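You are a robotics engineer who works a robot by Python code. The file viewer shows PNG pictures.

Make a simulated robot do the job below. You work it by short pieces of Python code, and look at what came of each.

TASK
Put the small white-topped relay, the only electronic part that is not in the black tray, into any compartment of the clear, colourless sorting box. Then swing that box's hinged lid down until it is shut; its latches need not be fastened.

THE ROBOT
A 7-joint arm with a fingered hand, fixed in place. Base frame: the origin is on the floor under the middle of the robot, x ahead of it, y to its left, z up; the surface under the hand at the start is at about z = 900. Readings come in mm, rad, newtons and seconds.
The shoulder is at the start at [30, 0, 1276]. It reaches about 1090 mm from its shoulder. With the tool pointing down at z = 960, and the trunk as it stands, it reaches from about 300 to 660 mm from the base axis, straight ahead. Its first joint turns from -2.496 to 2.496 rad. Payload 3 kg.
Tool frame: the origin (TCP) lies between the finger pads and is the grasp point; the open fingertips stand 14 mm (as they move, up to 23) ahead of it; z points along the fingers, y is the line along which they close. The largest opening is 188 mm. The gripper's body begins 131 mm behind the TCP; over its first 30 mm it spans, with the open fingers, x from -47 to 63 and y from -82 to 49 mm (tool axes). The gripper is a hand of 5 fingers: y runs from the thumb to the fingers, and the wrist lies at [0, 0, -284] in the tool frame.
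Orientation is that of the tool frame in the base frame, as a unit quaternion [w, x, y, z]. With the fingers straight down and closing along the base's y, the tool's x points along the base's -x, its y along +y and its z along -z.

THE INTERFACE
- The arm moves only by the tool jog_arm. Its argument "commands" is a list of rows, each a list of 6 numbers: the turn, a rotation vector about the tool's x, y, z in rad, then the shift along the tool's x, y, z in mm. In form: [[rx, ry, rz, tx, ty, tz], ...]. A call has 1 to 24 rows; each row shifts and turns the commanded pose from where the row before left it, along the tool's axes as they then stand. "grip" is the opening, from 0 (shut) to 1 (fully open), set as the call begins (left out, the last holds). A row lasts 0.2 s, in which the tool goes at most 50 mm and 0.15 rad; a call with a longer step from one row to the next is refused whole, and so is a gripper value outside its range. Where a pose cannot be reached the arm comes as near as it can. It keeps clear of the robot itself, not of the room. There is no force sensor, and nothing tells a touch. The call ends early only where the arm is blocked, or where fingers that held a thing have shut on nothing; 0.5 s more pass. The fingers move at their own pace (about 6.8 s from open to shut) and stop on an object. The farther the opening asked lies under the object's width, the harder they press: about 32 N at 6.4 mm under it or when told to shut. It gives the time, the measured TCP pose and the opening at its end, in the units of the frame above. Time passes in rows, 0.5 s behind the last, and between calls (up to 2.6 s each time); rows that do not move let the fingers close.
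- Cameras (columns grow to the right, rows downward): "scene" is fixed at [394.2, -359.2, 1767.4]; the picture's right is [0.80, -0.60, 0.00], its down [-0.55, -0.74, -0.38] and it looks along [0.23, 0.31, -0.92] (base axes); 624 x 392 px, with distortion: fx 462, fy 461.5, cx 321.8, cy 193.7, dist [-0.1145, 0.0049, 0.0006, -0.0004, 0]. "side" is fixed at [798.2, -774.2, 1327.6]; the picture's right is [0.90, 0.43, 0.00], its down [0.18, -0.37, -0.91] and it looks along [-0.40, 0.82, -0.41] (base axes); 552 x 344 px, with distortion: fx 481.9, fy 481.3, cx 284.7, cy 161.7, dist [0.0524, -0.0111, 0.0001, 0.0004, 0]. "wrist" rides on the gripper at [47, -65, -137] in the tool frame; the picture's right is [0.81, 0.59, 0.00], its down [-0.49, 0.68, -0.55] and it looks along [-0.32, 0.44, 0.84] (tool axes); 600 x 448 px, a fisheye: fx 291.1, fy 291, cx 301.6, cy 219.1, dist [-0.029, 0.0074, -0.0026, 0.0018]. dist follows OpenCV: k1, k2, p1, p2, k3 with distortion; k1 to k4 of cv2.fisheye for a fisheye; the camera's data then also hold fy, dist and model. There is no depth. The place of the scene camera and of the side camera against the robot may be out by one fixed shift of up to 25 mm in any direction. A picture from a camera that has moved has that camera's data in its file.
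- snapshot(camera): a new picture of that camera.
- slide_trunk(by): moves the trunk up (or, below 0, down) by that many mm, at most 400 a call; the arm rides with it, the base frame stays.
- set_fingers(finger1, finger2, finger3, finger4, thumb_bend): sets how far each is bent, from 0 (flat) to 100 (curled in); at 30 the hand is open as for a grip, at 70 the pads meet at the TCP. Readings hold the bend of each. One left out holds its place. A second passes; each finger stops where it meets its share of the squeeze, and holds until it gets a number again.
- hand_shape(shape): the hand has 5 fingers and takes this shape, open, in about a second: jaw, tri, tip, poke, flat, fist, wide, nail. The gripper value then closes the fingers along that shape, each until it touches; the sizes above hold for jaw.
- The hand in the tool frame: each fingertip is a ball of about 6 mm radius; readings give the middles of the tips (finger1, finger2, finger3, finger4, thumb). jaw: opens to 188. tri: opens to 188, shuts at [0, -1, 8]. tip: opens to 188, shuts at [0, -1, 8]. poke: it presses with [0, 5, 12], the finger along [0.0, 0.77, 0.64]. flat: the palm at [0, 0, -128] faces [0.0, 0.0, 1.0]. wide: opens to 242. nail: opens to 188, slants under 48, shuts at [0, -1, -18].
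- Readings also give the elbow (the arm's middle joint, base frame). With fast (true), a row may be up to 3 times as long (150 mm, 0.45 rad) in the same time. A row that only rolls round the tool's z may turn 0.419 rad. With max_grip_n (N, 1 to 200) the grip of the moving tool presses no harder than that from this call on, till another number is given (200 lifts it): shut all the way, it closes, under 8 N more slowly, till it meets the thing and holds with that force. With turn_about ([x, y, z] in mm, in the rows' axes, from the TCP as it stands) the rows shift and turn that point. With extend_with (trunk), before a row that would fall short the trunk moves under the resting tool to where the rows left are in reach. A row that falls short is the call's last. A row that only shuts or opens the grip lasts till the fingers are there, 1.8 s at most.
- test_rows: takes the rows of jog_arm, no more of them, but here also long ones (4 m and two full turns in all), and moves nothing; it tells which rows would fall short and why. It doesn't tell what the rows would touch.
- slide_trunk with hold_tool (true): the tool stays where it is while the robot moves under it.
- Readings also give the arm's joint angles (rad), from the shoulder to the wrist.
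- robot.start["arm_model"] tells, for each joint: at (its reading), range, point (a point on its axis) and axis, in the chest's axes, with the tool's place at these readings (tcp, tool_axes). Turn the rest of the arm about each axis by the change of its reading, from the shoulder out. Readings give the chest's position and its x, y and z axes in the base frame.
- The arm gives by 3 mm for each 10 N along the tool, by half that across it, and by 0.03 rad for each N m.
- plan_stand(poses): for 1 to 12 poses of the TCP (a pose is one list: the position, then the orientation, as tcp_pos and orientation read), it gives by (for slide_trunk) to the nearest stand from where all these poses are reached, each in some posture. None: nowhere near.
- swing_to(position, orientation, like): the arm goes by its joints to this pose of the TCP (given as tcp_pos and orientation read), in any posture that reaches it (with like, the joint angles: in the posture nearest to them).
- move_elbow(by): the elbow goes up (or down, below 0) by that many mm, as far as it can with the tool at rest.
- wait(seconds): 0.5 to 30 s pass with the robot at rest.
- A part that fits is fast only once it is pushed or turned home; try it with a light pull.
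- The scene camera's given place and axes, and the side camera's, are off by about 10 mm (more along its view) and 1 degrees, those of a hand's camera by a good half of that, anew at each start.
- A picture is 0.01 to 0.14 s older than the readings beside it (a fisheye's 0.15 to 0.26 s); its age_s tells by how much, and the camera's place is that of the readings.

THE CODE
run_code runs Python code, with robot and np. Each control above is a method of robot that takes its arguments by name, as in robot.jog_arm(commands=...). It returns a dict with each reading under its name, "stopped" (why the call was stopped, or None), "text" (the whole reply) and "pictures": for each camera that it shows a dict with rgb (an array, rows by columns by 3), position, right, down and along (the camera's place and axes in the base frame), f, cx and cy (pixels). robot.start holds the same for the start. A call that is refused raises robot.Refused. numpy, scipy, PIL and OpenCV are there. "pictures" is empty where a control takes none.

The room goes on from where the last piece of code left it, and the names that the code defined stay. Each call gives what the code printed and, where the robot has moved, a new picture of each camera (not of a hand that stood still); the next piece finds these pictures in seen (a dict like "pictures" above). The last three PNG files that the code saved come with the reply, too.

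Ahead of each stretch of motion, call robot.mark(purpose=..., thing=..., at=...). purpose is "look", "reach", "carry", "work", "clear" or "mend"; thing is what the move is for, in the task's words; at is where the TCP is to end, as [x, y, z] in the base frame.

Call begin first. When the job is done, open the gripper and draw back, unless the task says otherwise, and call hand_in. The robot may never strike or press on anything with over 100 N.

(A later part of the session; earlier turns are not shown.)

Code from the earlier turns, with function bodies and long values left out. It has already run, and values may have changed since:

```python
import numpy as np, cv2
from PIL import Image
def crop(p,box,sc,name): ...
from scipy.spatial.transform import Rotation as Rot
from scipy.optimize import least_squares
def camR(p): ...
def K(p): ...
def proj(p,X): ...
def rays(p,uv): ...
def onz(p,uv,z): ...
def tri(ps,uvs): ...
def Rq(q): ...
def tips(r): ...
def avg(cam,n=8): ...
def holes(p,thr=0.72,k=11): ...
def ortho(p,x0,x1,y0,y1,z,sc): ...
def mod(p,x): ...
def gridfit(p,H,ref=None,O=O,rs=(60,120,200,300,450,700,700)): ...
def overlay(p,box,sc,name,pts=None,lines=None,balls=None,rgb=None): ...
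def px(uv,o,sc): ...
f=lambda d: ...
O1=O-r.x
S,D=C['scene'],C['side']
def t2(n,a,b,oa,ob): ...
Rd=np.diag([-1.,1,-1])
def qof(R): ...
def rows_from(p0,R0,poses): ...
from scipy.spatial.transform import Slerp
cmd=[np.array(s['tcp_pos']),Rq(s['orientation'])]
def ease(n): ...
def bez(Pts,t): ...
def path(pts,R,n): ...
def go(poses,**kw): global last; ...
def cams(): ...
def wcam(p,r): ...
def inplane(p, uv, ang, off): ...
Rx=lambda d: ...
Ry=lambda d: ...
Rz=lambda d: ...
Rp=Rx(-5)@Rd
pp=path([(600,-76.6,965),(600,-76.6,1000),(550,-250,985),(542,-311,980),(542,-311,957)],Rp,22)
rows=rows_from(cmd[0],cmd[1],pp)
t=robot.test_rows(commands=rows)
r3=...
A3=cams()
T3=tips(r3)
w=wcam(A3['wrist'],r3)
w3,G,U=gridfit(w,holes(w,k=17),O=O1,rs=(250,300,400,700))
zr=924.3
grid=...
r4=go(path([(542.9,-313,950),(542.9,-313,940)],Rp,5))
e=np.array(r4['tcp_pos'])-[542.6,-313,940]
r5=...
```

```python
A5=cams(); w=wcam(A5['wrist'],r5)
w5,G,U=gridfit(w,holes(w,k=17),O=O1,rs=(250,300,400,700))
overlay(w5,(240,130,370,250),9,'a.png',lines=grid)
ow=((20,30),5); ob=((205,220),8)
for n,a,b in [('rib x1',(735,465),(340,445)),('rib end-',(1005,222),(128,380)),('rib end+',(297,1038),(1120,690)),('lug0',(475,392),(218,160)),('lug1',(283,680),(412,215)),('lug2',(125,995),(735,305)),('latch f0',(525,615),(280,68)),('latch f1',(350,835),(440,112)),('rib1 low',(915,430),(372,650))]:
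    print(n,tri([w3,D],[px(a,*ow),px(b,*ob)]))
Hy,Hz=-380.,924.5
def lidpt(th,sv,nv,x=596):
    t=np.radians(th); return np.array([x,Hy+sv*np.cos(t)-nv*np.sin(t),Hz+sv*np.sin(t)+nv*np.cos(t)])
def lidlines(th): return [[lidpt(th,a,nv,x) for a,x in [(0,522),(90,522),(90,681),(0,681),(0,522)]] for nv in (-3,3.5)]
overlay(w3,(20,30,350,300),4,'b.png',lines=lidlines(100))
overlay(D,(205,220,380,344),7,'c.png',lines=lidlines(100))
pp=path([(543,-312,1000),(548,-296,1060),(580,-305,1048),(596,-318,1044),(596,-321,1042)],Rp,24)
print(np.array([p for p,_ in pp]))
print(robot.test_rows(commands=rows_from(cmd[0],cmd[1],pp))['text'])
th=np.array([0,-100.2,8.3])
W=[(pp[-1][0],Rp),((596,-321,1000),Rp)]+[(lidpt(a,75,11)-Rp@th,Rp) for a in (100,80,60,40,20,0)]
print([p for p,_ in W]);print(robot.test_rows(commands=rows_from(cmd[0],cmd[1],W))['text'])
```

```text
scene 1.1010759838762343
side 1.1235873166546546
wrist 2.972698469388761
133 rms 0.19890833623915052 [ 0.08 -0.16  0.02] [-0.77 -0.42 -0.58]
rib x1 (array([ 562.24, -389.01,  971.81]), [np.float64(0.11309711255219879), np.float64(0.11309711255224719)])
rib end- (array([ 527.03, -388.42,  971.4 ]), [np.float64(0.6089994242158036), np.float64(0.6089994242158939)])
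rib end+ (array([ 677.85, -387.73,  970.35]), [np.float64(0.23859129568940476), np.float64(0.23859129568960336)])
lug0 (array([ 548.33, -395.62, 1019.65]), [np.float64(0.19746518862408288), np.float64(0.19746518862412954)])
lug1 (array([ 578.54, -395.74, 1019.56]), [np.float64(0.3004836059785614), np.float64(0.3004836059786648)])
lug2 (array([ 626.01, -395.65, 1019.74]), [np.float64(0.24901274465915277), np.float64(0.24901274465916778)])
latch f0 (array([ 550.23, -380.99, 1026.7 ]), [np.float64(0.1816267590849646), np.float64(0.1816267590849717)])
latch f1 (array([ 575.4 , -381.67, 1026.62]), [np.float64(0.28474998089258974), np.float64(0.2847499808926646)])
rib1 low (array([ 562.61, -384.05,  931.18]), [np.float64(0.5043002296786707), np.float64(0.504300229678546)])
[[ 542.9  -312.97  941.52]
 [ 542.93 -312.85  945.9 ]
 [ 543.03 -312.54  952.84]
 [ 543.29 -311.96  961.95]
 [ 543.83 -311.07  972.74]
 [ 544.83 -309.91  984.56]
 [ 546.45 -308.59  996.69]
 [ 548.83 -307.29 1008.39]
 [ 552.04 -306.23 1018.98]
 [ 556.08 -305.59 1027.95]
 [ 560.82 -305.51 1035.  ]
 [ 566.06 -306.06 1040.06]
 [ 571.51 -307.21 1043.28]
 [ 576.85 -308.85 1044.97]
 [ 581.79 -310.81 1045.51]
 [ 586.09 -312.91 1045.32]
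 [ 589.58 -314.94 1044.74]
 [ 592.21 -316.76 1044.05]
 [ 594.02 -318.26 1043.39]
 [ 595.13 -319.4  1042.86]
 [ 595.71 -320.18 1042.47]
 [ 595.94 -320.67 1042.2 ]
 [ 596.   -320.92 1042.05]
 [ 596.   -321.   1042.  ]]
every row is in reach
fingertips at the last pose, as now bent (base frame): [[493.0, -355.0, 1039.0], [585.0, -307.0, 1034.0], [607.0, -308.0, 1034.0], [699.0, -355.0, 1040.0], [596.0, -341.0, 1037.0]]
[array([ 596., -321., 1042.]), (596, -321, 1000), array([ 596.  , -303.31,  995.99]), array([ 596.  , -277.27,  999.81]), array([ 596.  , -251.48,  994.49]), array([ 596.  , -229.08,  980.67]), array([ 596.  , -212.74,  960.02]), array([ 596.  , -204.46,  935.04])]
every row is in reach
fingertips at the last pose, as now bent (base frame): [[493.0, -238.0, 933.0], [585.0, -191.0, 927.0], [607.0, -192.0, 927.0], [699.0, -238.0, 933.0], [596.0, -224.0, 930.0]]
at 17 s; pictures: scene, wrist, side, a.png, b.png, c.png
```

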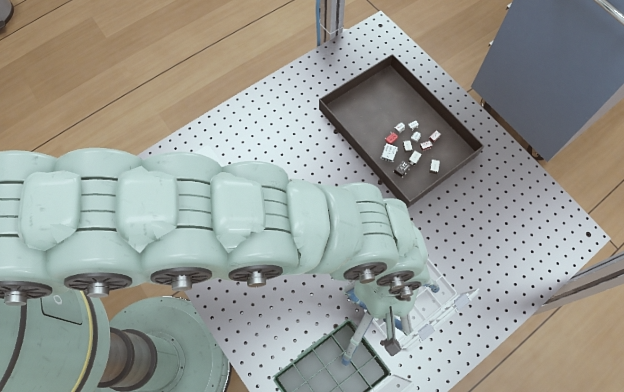

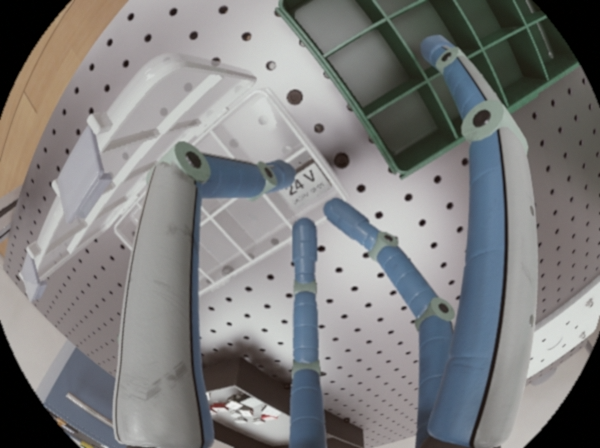

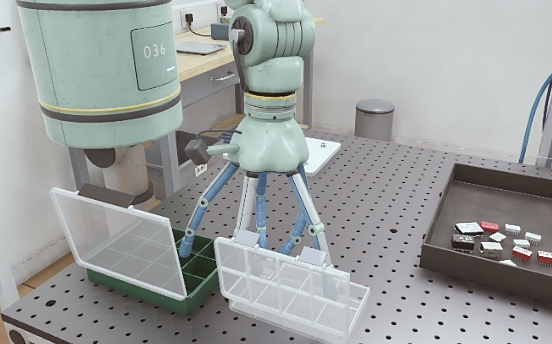

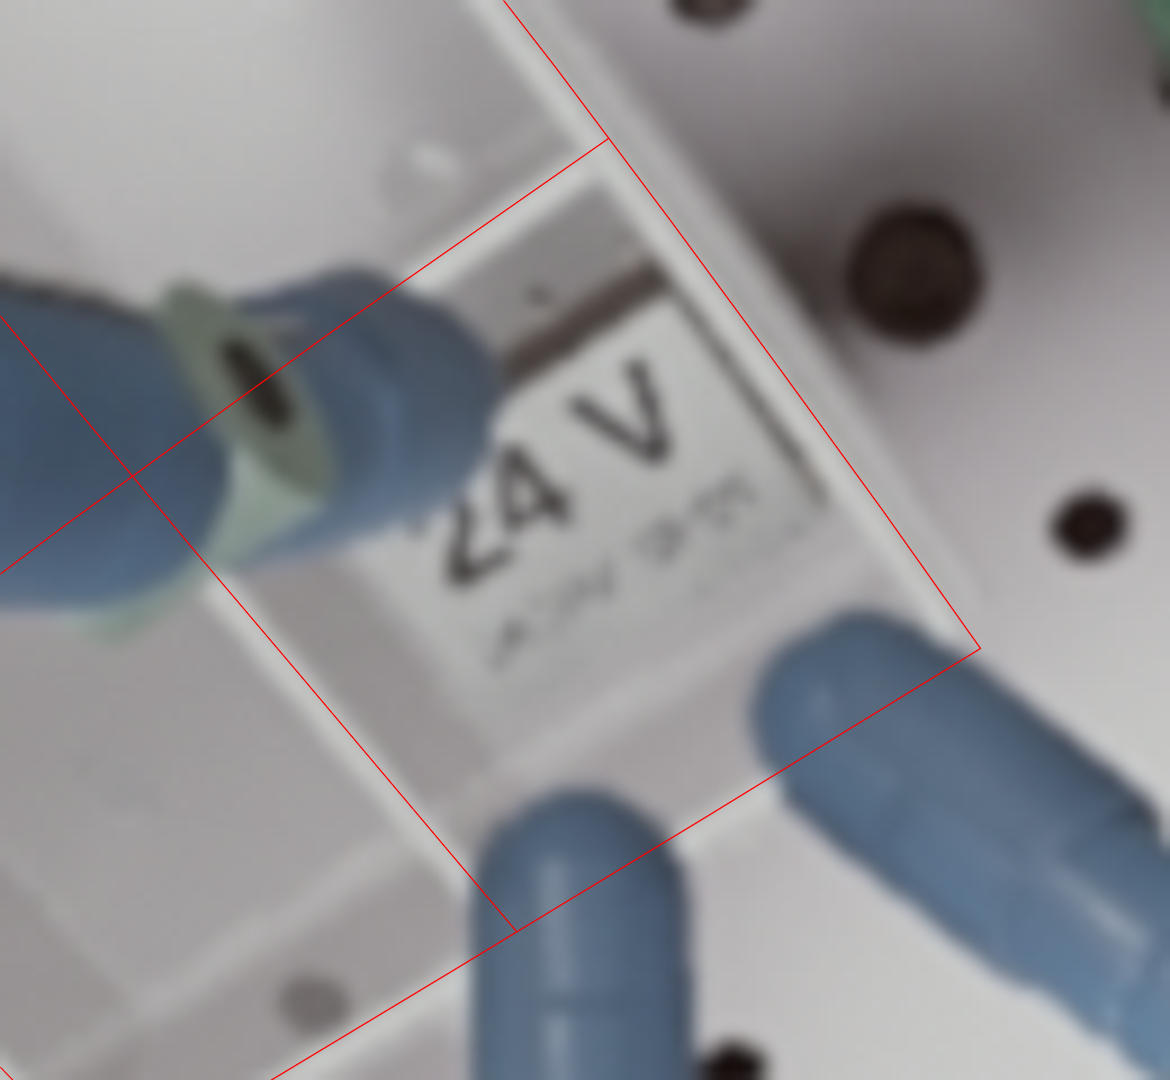

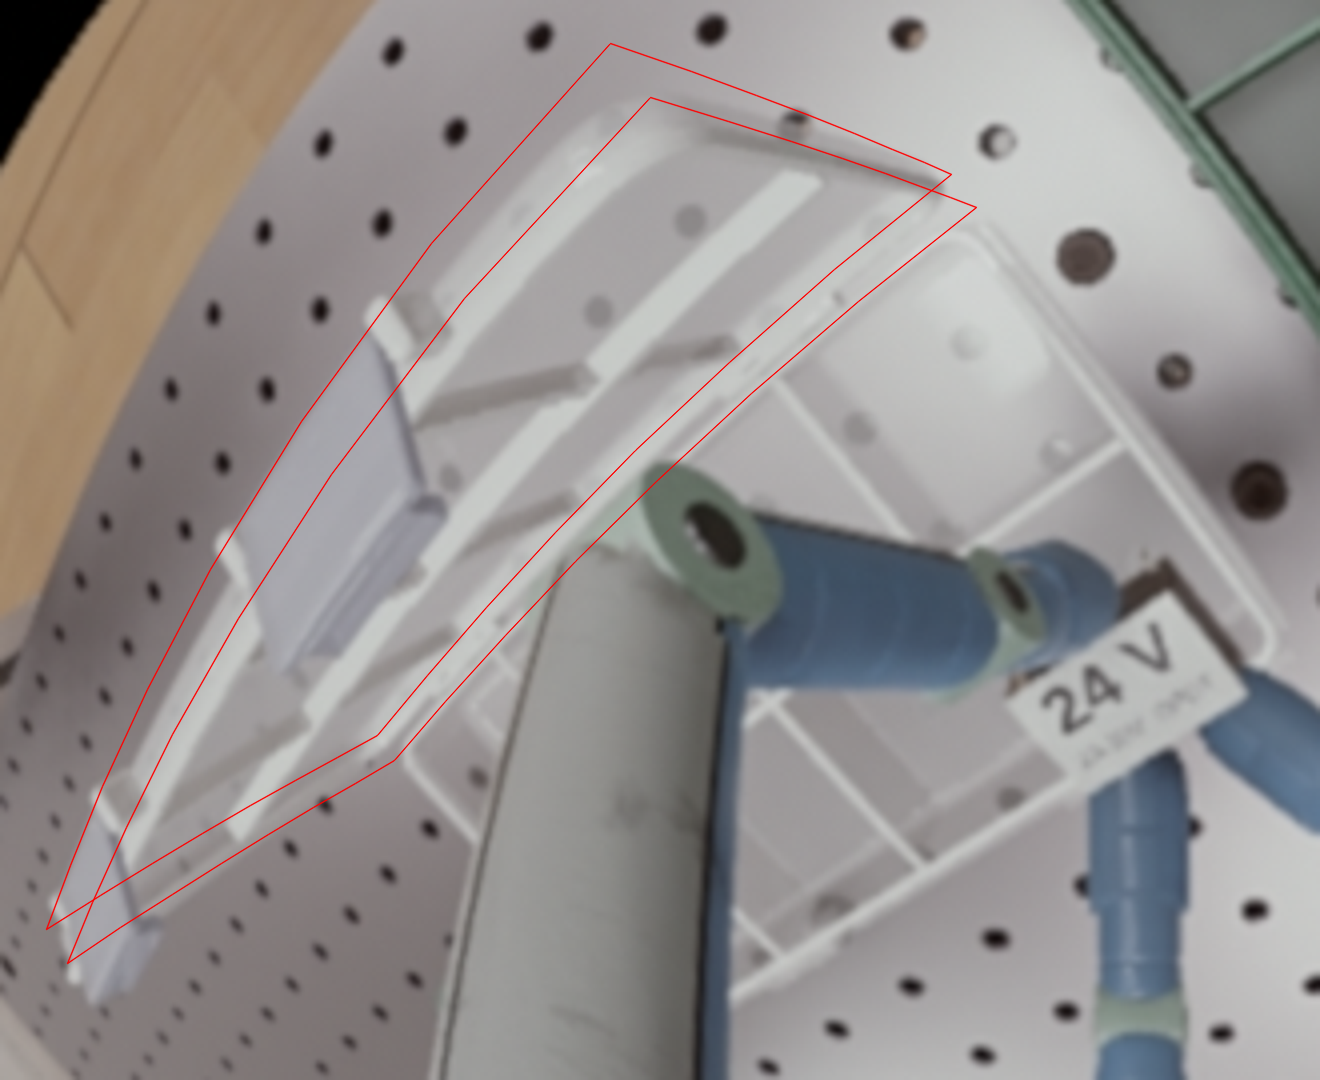

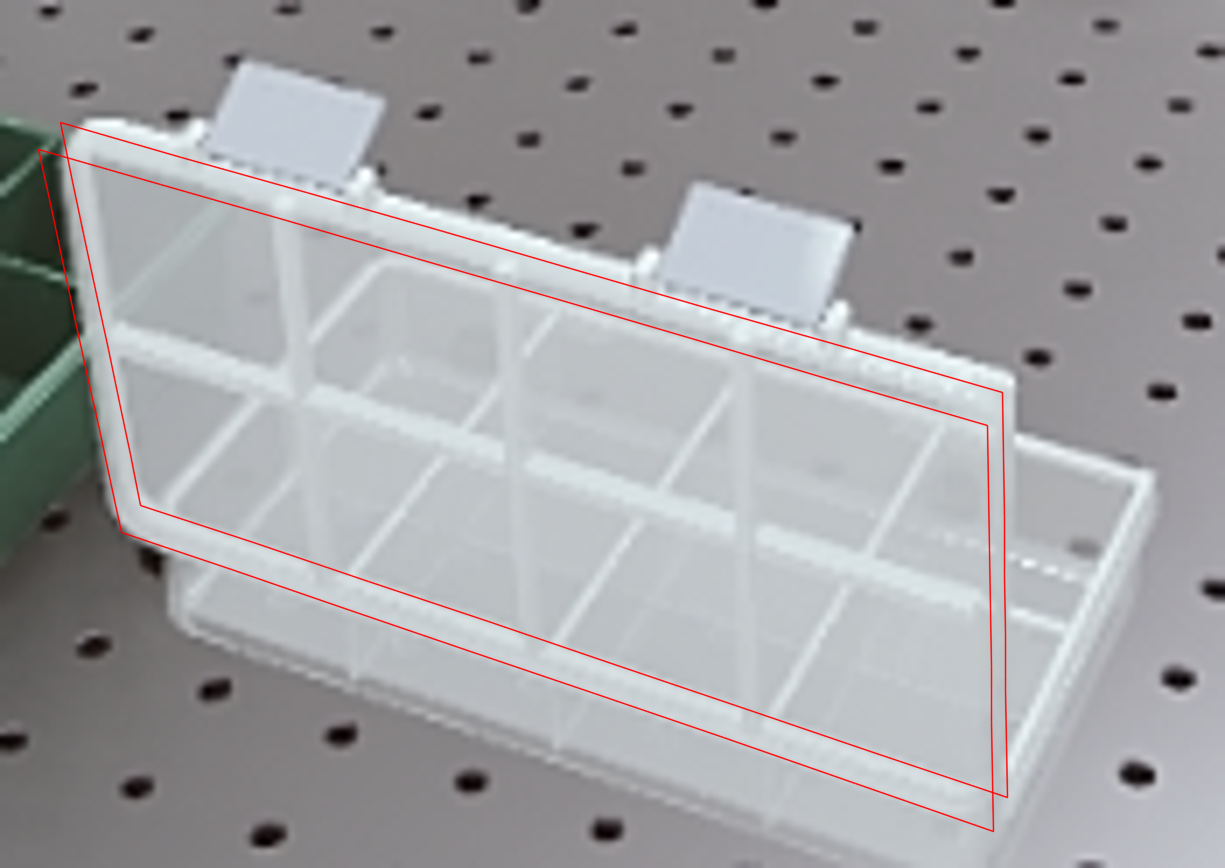

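```python
Hy,Hz=-381.5,925.5
Pts=[cmd[0],(543,-311,1000),(555,-294,1062),(598,-305,1050),(598,-319,1046),(598,-319,1036)]
u=np.arange(1,25)/24; tt=0.6*u+0.4*(u*u*(3-2*u))
pp=[(bez(Pts,t),Rp) for t in tt]
t=robot.test_rows(commands=rows_from(cmd[0],cmd[1],pp)); print(t['text'])
if 'would fall short' not in t['text']:
    robot.mark(purpose='reach',thing="clear sorting box's hinged lid",at=[598,-319,1036])
    r6=go(pp,grip=1.0)
```

```text
every row is in reach
fingertips at the last pose, as now bent (base frame): [[495.0, -353.0, 1034.0], [587.0, -305.0, 1028.0], [609.0, -306.0, 1028.0], [701.0, -353.0, 1034.0], [598.0, -339.0, 1031.0]]
time: 21.8
tcp_pos: [597.4, -319.2, 1036.1]
orientation: [-0.003, -0.001, 0.999, -0.044]
finger_gap: 187.7
shape: tri
bend: [0.0, 30.0, 30.0, 0.0, 30.0]
fingertips: [[137.7, -45.6, -17.5], [58.5, 81.6, 8.3], [-59.3, 82.6, 7.9], [-139.2, -45.7, -19.0], [0.4, -100.3, 7.4]]
joint angles: [0.473, 0.531, -0.002, 0.033, -0.082, 0.463, -2.026]
elbow: [428.1, -202.1, 1424.7]
joints allow a turn about the tool's z of: [5.061, -1.047]
trunk travel left (down, up): [-384.0, 106.0]
chest position: [0.1, 0.9, 1361.2]
chest axes: [[1.0, 0.0, -0.0001], [0.0, 1.0, 0.0], [0.0001, 0.0, 1.0]]
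cmd [ 598. -319. 1036.] err [-0.6 -0.2  0.1]
[[ 459.91 -363.32 1058.38]
 [ 538.67 -238.75 1021.01]
 [ 656.47 -237.51 1020.61]
 [ 736.81 -362.81 1058.2 ]
 [ 597.18 -419.76 1037.55]]
at 22 s; pictures: scene, wrist, side
```

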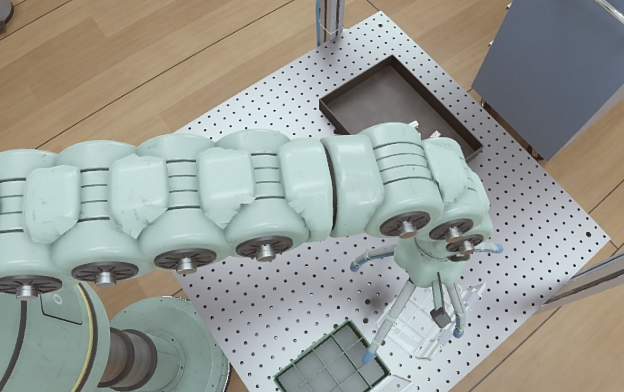

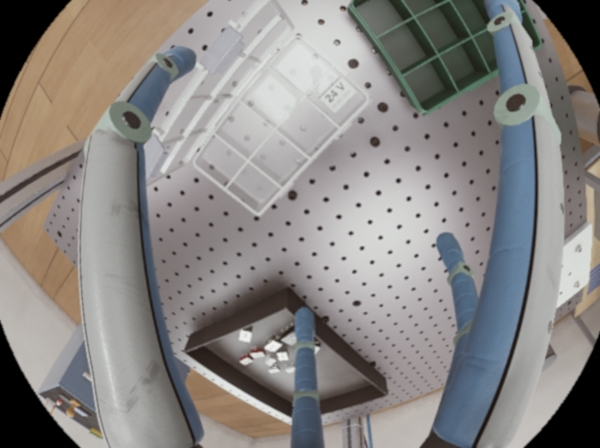

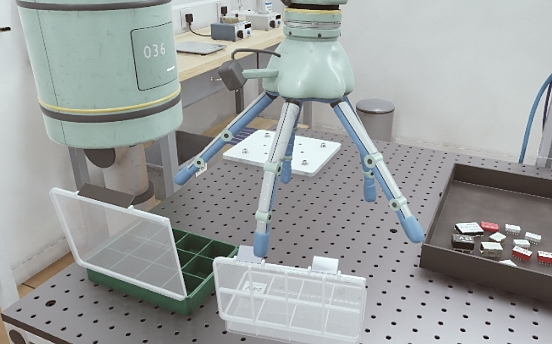

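```python
A6=cams(); w=wcam(A6['wrist'],r6); T6=tips(r6)
w6,G,U=gridfit(w,holes(w,k=15),O=O1,rs=(250,300,400,700))
overlay(w6,(130,0,390,230),6,'a.png',lines=grid)
overlay(A6['side'],(200,220,380,344),8,'b.png',balls=T6)
overlay(A6['scene'],(365,260,500,375),9,'c.png',balls=T6)
```

```text
scene 1.1016189760004242
side 1.1230852121434374
wrist 3.99363588753077
197 rms 0.15223884668231885 [ 0.03 -0.15  0.01] [-1.18  0.17 -0.39]
at 22 s; pictures: a.png, b.png, c.png
```

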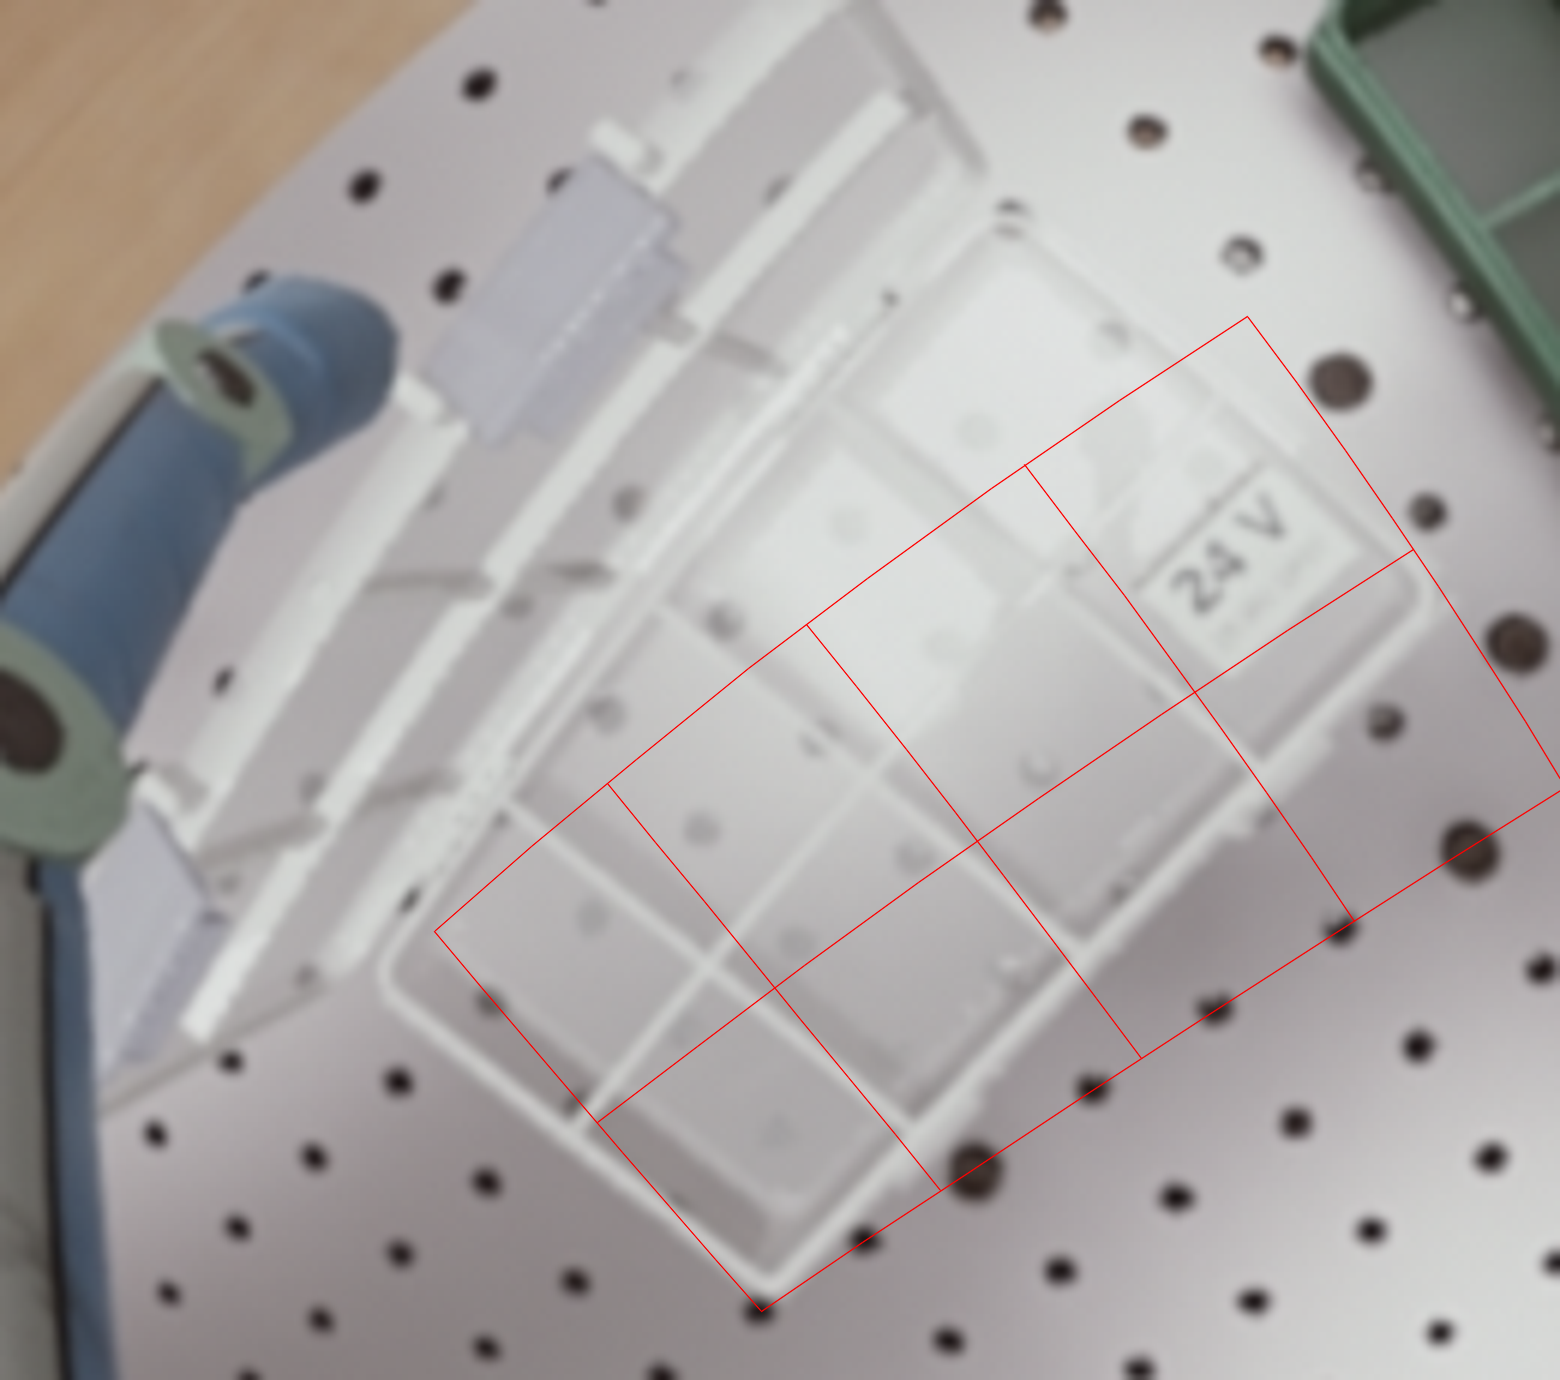

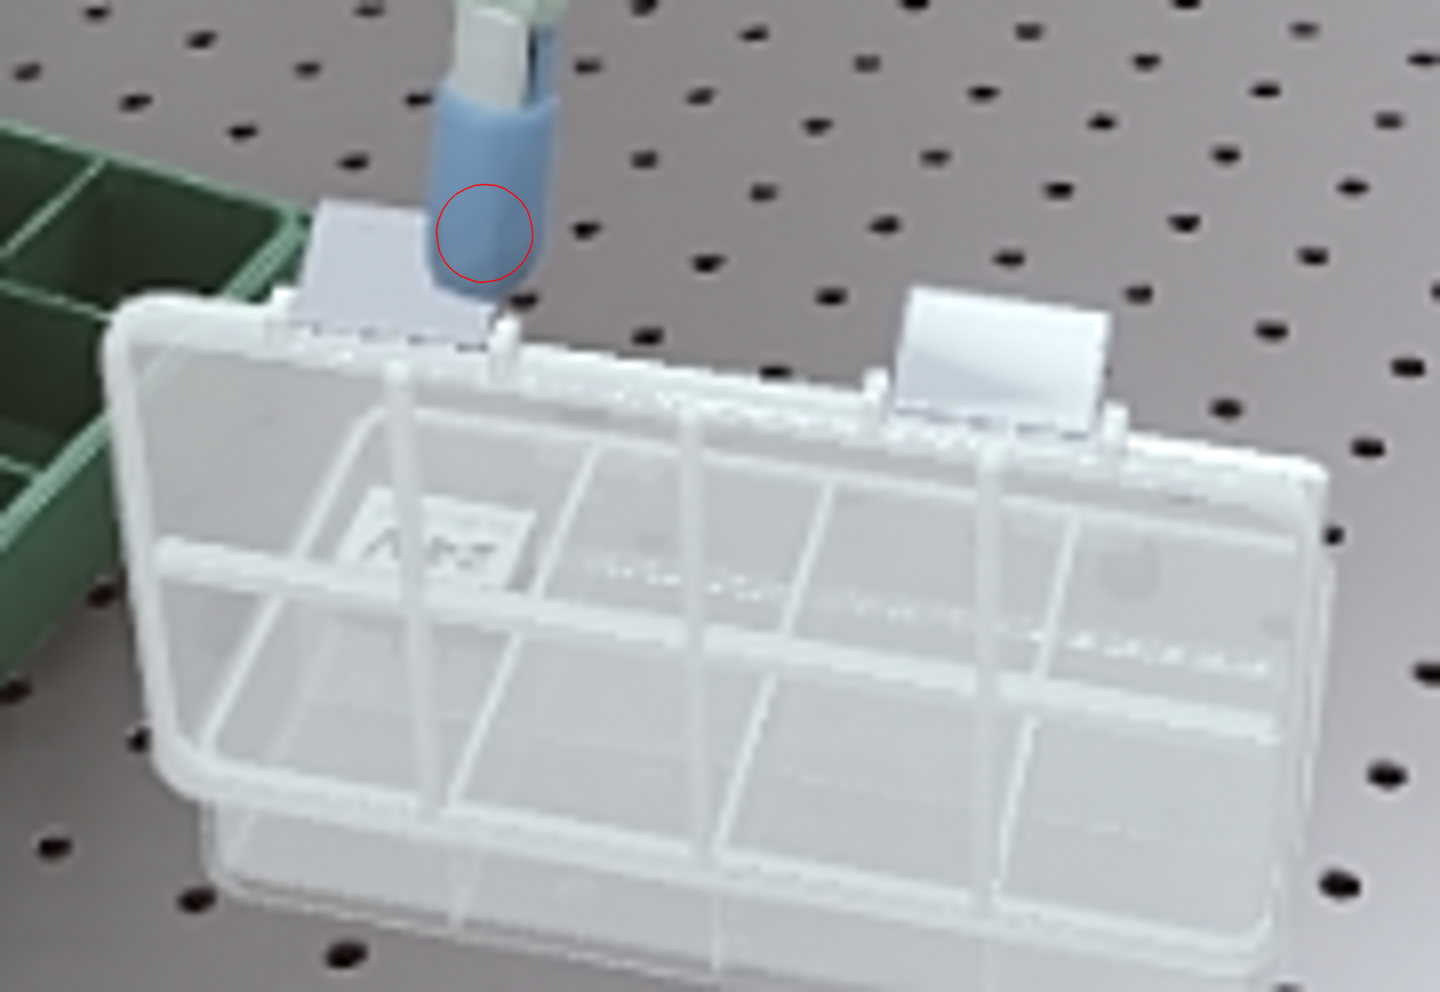

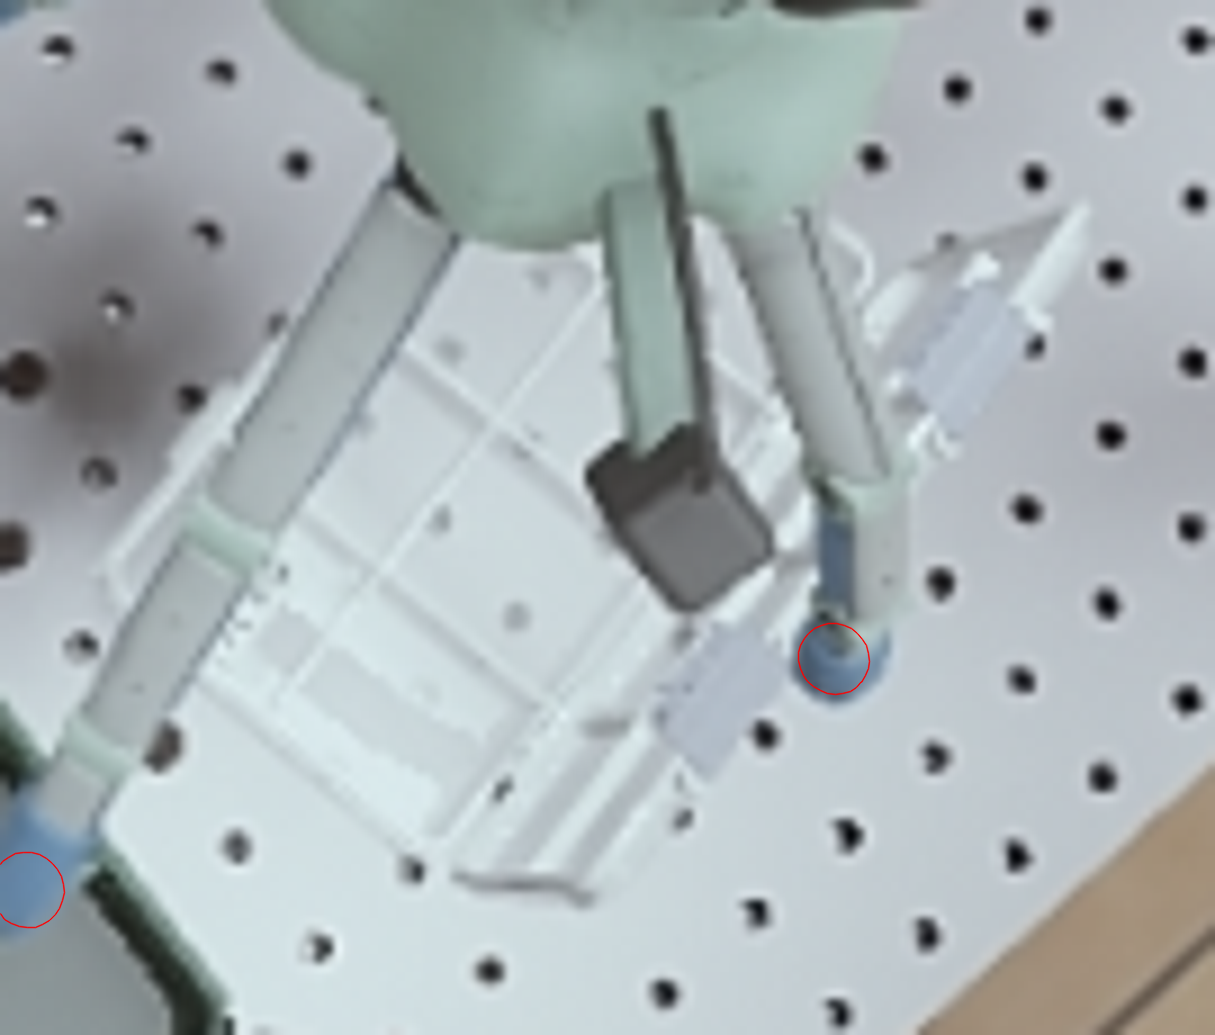

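```python
B0=np.array([601.5,-335.5,0])
def bx(X,b): # box-at-start coordinates to the present ones; b=(dx,dy,yaw deg)
    return (np.atleast_2d(X)-B0)@Rz(b[2]).T+B0+[b[0],b[1],0]
def lidrot(X,d): # turn the start's lid points about the hinge by d degrees (positive opens)
    Hh=np.array([0,Hy,Hz]); return (np.atleast_2d(X)-Hh)@Rx(d).T+Hh
ow=((130,0),6); ob=((200,220),8)
boxobs=[(w6,px((1258,768),*ow),(562.7,-293.6,zr)),(w6,px((1085,950),*ow),(601.5,-293.6,zr)),(w6,px((915,1130),*ow),(640.3,-293.6,zr)),(w6,px((708,967),*ow),(640.3,-335.5,zr)),(w6,px((877,772),*ow),(601.5,-335.5,zr)),(w6,px((572,1135),*ow),(678.6,-335.5,zr)),(w6,px((508,800),*ow),(640.3,-377.4,zr))]
lidobs=[(w6,px((612,140),*ow),(548.3,-395.6,1019.6)),(w6,px((412,395),*ow),(578.5,-395.7,1019.6)),(w6,px((150,790),*ow),(626,-395.7,1019.7)),(w6,px((197,1030),*ow),(677.8,-387.8,970.6)),(w6,px((897,103),*ow),(527,-388.4,971.4)),
 (D,px((280,310),*ob),(548.3,-395.6,1019.6)),(D,px((505,340),*ob),(578.5,-395.7,1019.6)),(D,px((875,392),*ob),(626,-395.7,1019.7)),(D,px((412,597),*ob),(562.2,-389,971.8))]
f=lambda x:np.concatenate([proj(c,bx(X,x))[0]-u for c,u,X in boxobs]+[proj(c,bx(lidrot(X,x[3]),x))[0]-u for c,u,X in lidobs])
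r=least_squares(f,[0,-20,10,0]); b6=r.x; print(b6,r.fun)
print('lid top outer mid',bx(lidrot([601.5,-397.5,1013],b6[3]),b6),'hinge mid',bx([601.5,Hy,Hz],b6))
overlay(w6,(340,40,400,160),10,'a.png')
overlay(w5,(270,70,370,190),10,'b.png')
print(onz(w6,px([(1340,382),(1517,645),(1470,850),(975,1172)],*ow),898.85)-O1)
print(onz(S,px([(125,537),(105,727),(277,948)],(355,248),10),898.85)-O1)
```

```text
[  6.37 -17.99  12.21  -0.4 ] [ 0.98  0.39 -0.08  0.81  0.49  0.1   0.38 -0.77 -1.02  0.31 -0.1  -0.12 -1.01 -0.79 -0.11 -0.2  -0.78  0.2   0.6  -0.54  0.36  0.7  -0.61  0.08 -0.01 -0.52
  0.03 -0.17 -0.35 -0.08 -0.42 -1.23]
lid top outer mid [[ 620.86 -413.49 1013.11]] hinge mid [[ 617.6  -398.45  925.5 ]]
[[-150.39 -249.79    0.  ]
 [-150.32 -199.26    0.  ]
 [-125.35 -174.47    0.  ]
 [ -24.24 -174.25    0.  ]]
[[-124.78 -174.45    0.  ]
 [-149.8  -199.63    0.  ]
 [-149.75 -249.93    0.  ]]
at 22 s; pictures: a.png, b.png
```

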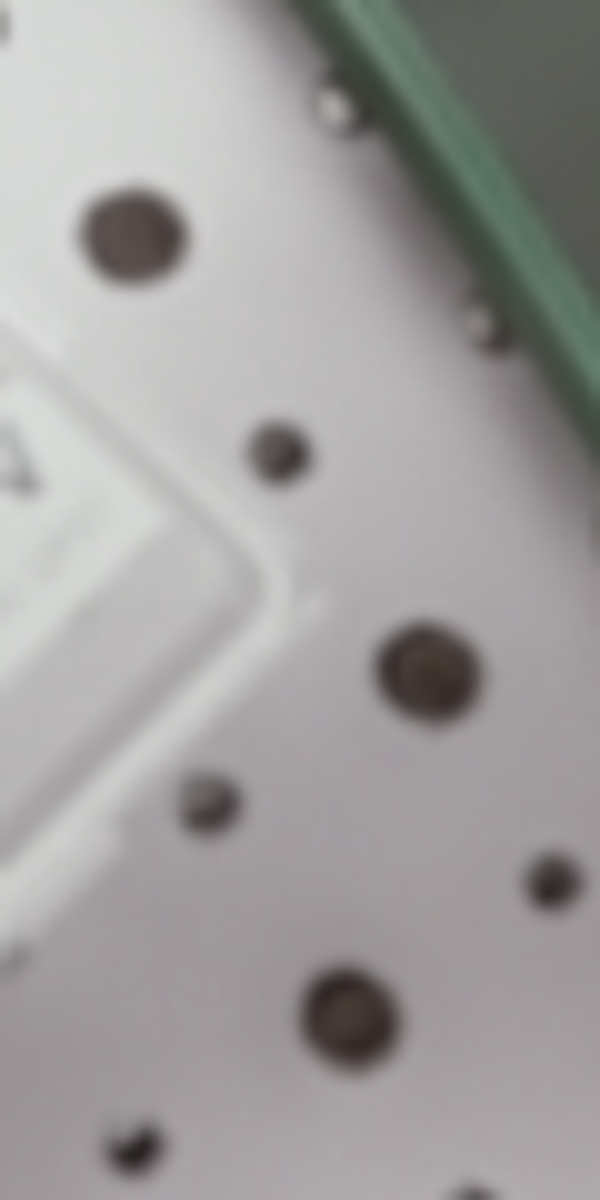

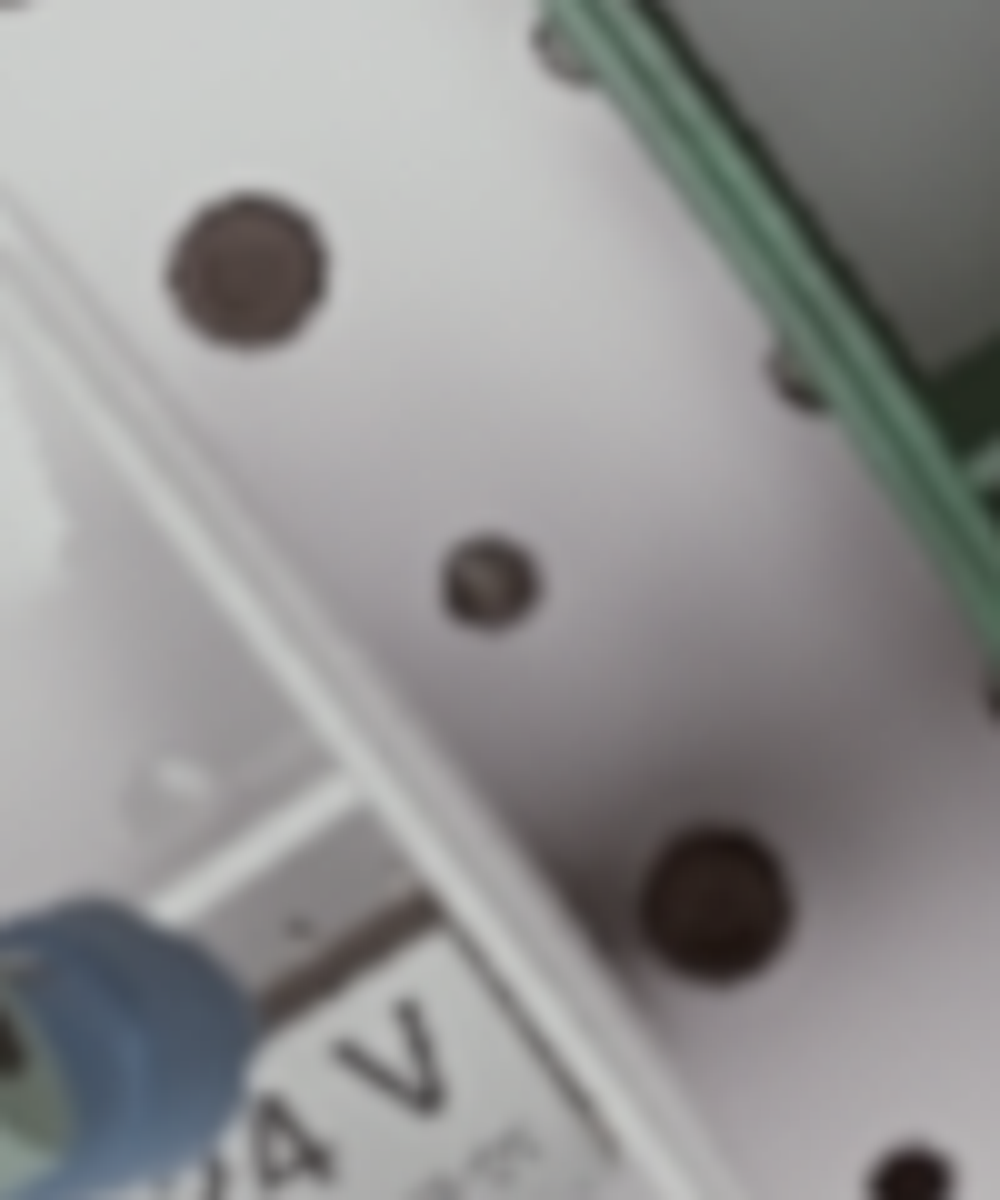

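```python
def onx(p,uv,x):
    d=rays(p,uv); t=(x-p['position'][0])/d[:,0]; return p['position']+d*t[:,None]
print('green lid',onx(D,px([(905,310),(1025,860)],(40,175),7),492),onx(D,px([(668,143),(620,222)],(40,175),7),443))
def thumbpose(Xb,lean,yaw):
    R=Rz(yaw)@Rx(lean)@Rd; return (bx(Xb,b6)[0]+[0.8,0,0.5]-R@th,R)
yw=b6[2]
def arc(a,sv=74,nv=11.5): return thumbpose(lidpt(a,sv,nv,597),-5*np.clip((a-20)/70,0,1),yw)
pa=thumbpose([597,-419,1036],-5,yw); pb=thumbpose([597,-421,1000],-5,yw); pc=arc(98,74,13)
pp=[]
sl=Slerp([0,1],Rot.from_matrix([cmd[1],pc[1]])); t0=cmd[0]+cmd[1]@th
ctrl=[t0]+[p+R@th for p,R in (pa,pa,pb,pc)]
for t in np.arange(1,11)/10:
    R=sl(min(1,t*1.6)).as_matrix(); pp.append((bez(ctrl,t)-R@th,R))
pp+=[arc(a) for a in (94,89,83,77,71,65,59,53,48,45)]
for p,R in pp:
    X=p+R@th; Xb=(X-B0-[b6[0],b6[1],0])@Rz(yw)+B0
    print(p,Xb,p+R@np.array([138,-45.6,-17.5]))
print(robot.test_rows(commands=rows_from(cmd[0],cmd[1],pp+[arc(20),arc(0)]))['text'])
```

```text
green lid [[ 492.   -427.57 1049.08]
 [ 492.   -413.58  933.54]] [[ 443.   -421.15 1063.25]
 [ 443.   -433.33 1055.38]]
[ 602.8  -324.74 1035.88] [ 584.72 -405.27 1036.34] [ 466.38 -373.32 1057.29]
[ 605.29 -329.01 1035.04] [ 589.63 -410.52 1035.5 ] [ 470.6  -382.21 1056.44]
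[ 605.93 -332.1  1032.99] [ 593.   -414.11 1033.45] [ 473.13 -389.87 1054.4 ]
[ 605.15 -334.24 1029.5 ] [ 595.2  -416.36 1029.97] [ 474.4  -396.51 1050.91]
[ 603.29 -335.55 1024.59] [ 596.54 -417.45 1025.06] [ 474.75 -402.23 1046.  ]
[ 600.65 -336.04 1018.53] [ 597.27 -417.46 1019.  ] [ 474.45 -407.07 1039.94]
[ 599.92 -335.09 1011.85] [ 597.62 -416.38 1012.31] [ 474.33 -407.19 1033.25]
[ 599.56 -332.82 1005.3 ] [ 597.75 -414.09 1005.77] [ 473.97 -404.92 1026.71]
[ 598.8  -329.16  999.93] [ 597.78 -410.35 1000.4 ] [ 473.21 -401.27 1021.34]
[ 597.64 -323.78  997.01] [ 597.78 -404.84  997.47] [ 472.05 -395.88 1018.41]
[ 596.25 -317.39  998.55] [ 597.78 -398.3   999.02] [ 470.66 -389.49 1019.96]
[ 594.89 -311.11  999.85] [ 597.78 -391.88 1000.19] [ 469.31 -383.24 1021.2 ]
[ 593.24 -303.47 1001.26] [ 597.78 -384.07 1000.85] [ 467.69 -375.76 1022.29]
[ 591.58 -295.82 1001.86] [ 597.78 -376.23 1000.69] [ 466.07 -368.26 1022.55]
[ 589.94 -288.23 1001.63] [ 597.78 -368.45  999.71] [ 464.46 -360.82 1021.99]
[ 588.33 -280.79 1000.6 ] [ 597.78 -360.82  997.93] [ 462.88 -353.52 1020.62]
[ 586.77 -273.57  998.77] [ 597.78 -353.41  995.35] [ 461.35 -346.45 1018.47]
[ 585.27 -266.67  996.19] [ 597.78 -346.32  992.02] [ 459.88 -339.69 1015.55]
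[ 584.09 -261.2   993.49] [ 597.78 -340.7   988.69] [ 458.73 -334.34 1012.57]
[ 583.41 -258.07  991.63] [ 597.78 -337.48  986.46] [ 458.06 -331.28 1010.54]
every row is in reach
fingertips at the last pose, as now bent (base frame): [[452.0, -302.0, 965.0], [502.0, -162.0, 939.0], [617.0, -136.0, 938.0], [723.0, -244.0, 965.0], [598.0, -327.0, 938.0]]
at 22 s; pictures: scene, wrist, side
```

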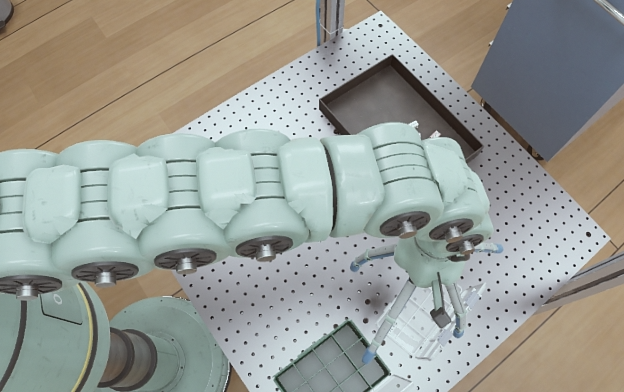

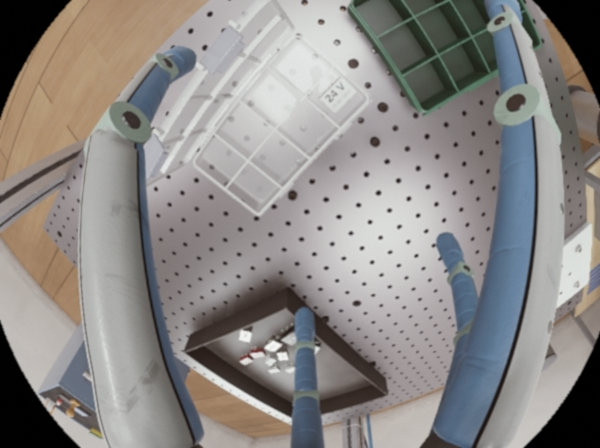

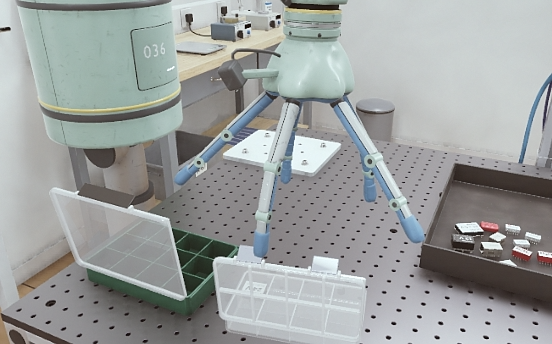

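```python
def thumbpose(Xb,k):
    R=Rz(6)@Ry(-3*k)@Rx(-5*k)@Rd; return (bx(Xb,b6)[0]+[0.8,0,0.5]-R@th,R)
def arc(a,sv=74,nv=11.5): return thumbpose(lidpt(a,sv,nv,597),np.clip((a-20)/70,0,1))
pa=thumbpose([597,-420,1036],1); pb=thumbpose([597,-422,1000],1); pc=arc(98,74,14)
pp=[]
sl=Slerp([0,1],Rot.from_matrix([cmd[1],pc[1]]))
ctrl=[t0]+[p+R@th for p,R in (pa,pa,pb,pc)]
for t in np.arange(1,11)/10:
    R=sl(min(1,t*2)).as_matrix(); pp.append((bez(ctrl,t)-R@th,R))
pp+=[arc(a) for a in (95,90,85,80,75,70,65,61,59)]
print(np.array([p+R@np.array([138,-45.6,-17.5]) for p,R in pp]))
t=robot.test_rows(commands=rows_from(cmd[0],cmd[1],pp+[arc(20),arc(0)])); print(t['text'])
if 'would fall short' not in t['text']:
    robot.mark(purpose='work',thing="clear sorting box's hinged lid",at=[float(x) for x in arc(0)[0]])
    r7=go(pp)
```

```text
[[ 466.94 -371.83 1055.87]
 [ 471.61 -379.11 1053.59]
 [ 474.49 -385.05 1050.09]
 [ 476.   -389.88 1045.13]
 [ 476.49 -393.74 1038.74]
 [ 477.22 -393.63 1032.67]
 [ 477.33 -392.51 1025.97]
 [ 476.98 -390.25 1019.4 ]
 [ 476.21 -386.59 1014.  ]
 [ 475.05 -381.2  1011.02]
 [ 473.73 -375.09 1012.41]
 [ 472.37 -368.83 1013.69]
 [ 471.05 -362.61 1015.28]
 [ 469.72 -356.35 1016.31]
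 [ 468.4  -350.11 1016.76]
 [ 467.09 -343.93 1016.64]
 [ 465.82 -337.86 1015.97]
 [ 464.82 -333.11 1015.03]
 [ 464.34 -330.79 1014.43]]
every row is in reach
fingertips at the last pose, as now bent (base frame): [[456.0, -287.0, 965.0], [521.0, -153.0, 939.0], [638.0, -140.0, 938.0], [731.0, -258.0, 965.0], [599.0, -327.0, 938.0]]
time: 25.9
tcp_pos: [598.0, -273.3, 998.8]
orientation: [0.016, -0.051, 0.998, -0.023]
finger_gap: 187.7
shape: tri
bend: [0.0, 30.0, 30.0, 0.0, 30.0]
fingertips: [[137.7, -45.6, -17.5], [58.5, 81.6, 8.3], [-59.3, 82.6, 7.9], [-139.2, -45.7, -19.0], [0.4, -100.3, 7.4]]
joint angles: [0.485, 0.506, -0.035, 0.113, -0.024, 0.374, -2.075]
elbow: [428.2, -187.2, 1423.9]
joints allow a turn about the tool's z of: [5.236, -1.047]
trunk travel left (down, up): [-384.0, 106.0]
chest position: [-0.1, 1.0, 1361.2]
chest axes: [[1.0, 0.0, 0.0001], [0.0, 1.0, -0.0001], [-0.0001, 0.0001, 1.0]]
cmd [ 597.42 -271.86  998.77] err [ 0.58 -1.44  0.03]
[[ 465.1  -331.97 1014.36]
 [ 531.87 -198.58  984.9 ]
 [ 648.88 -185.48  988.74]
 [ 740.37 -303.59 1024.07]
 [ 608.   -373.34  996.17]]
at 26 s; pictures: scene, wrist, side
```

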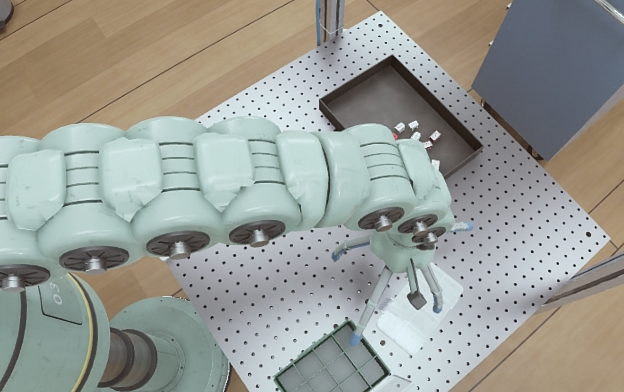

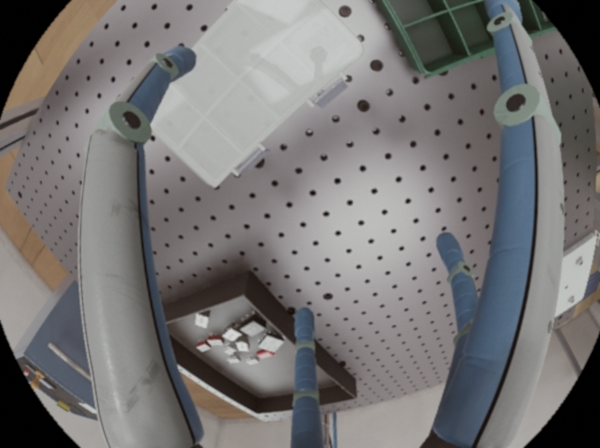

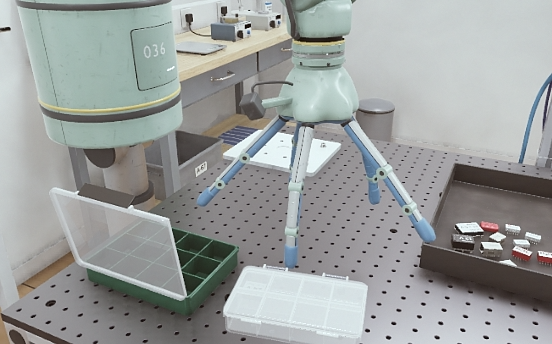

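```python
A7=cams(); w=wcam(A7['wrist'],r7)
w7,G,U=gridfit(w,holes(w,k=15),O=O1,rs=(250,300,400,700))
LP=np.array([(548.3,-395.6,1019.6),(578.5,-395.7,1019.6),(626,-395.7,1019.7),(656.3,-395.7,1019.7),(562.2,-389,971.8),(601.5,-389,971.8),(640.3,-389,971.8)])
LC=bx(lidrot(LP,-97),b6); print(LC)
overlay(w7,(130,0,390,200),6,'a.png',pts=LC)
overlay(A7['side'],(210,250,380,344),9,'b.png',pts=LC)
g=w7['rgb'].astype(float); g=np.clip((g-150)*4,0,255).astype(np.uint8)
overlay(w7,(250,0,390,130),9,'c.png',rgb=g)
```

```text
scene 1.1022568300035043
side 1.123788473319572
wrist 1.7851038285636098
222 rms 0.15900044834801264 [-0.01 -0.17 -0.  ] [ 0.53 -0.22 -0.76]
[[ 545.48 -316.74  928.03]
 [ 575.   -310.34  928.13]
 [ 621.4  -300.19  928.11]
 [ 651.01 -293.78  928.11]
 [ 569.28 -360.95  927.3 ]
 [ 607.69 -352.64  927.3 ]
 [ 645.61 -344.43  927.3 ]]
at 26 s; pictures: a.png, b.png, c.png
```

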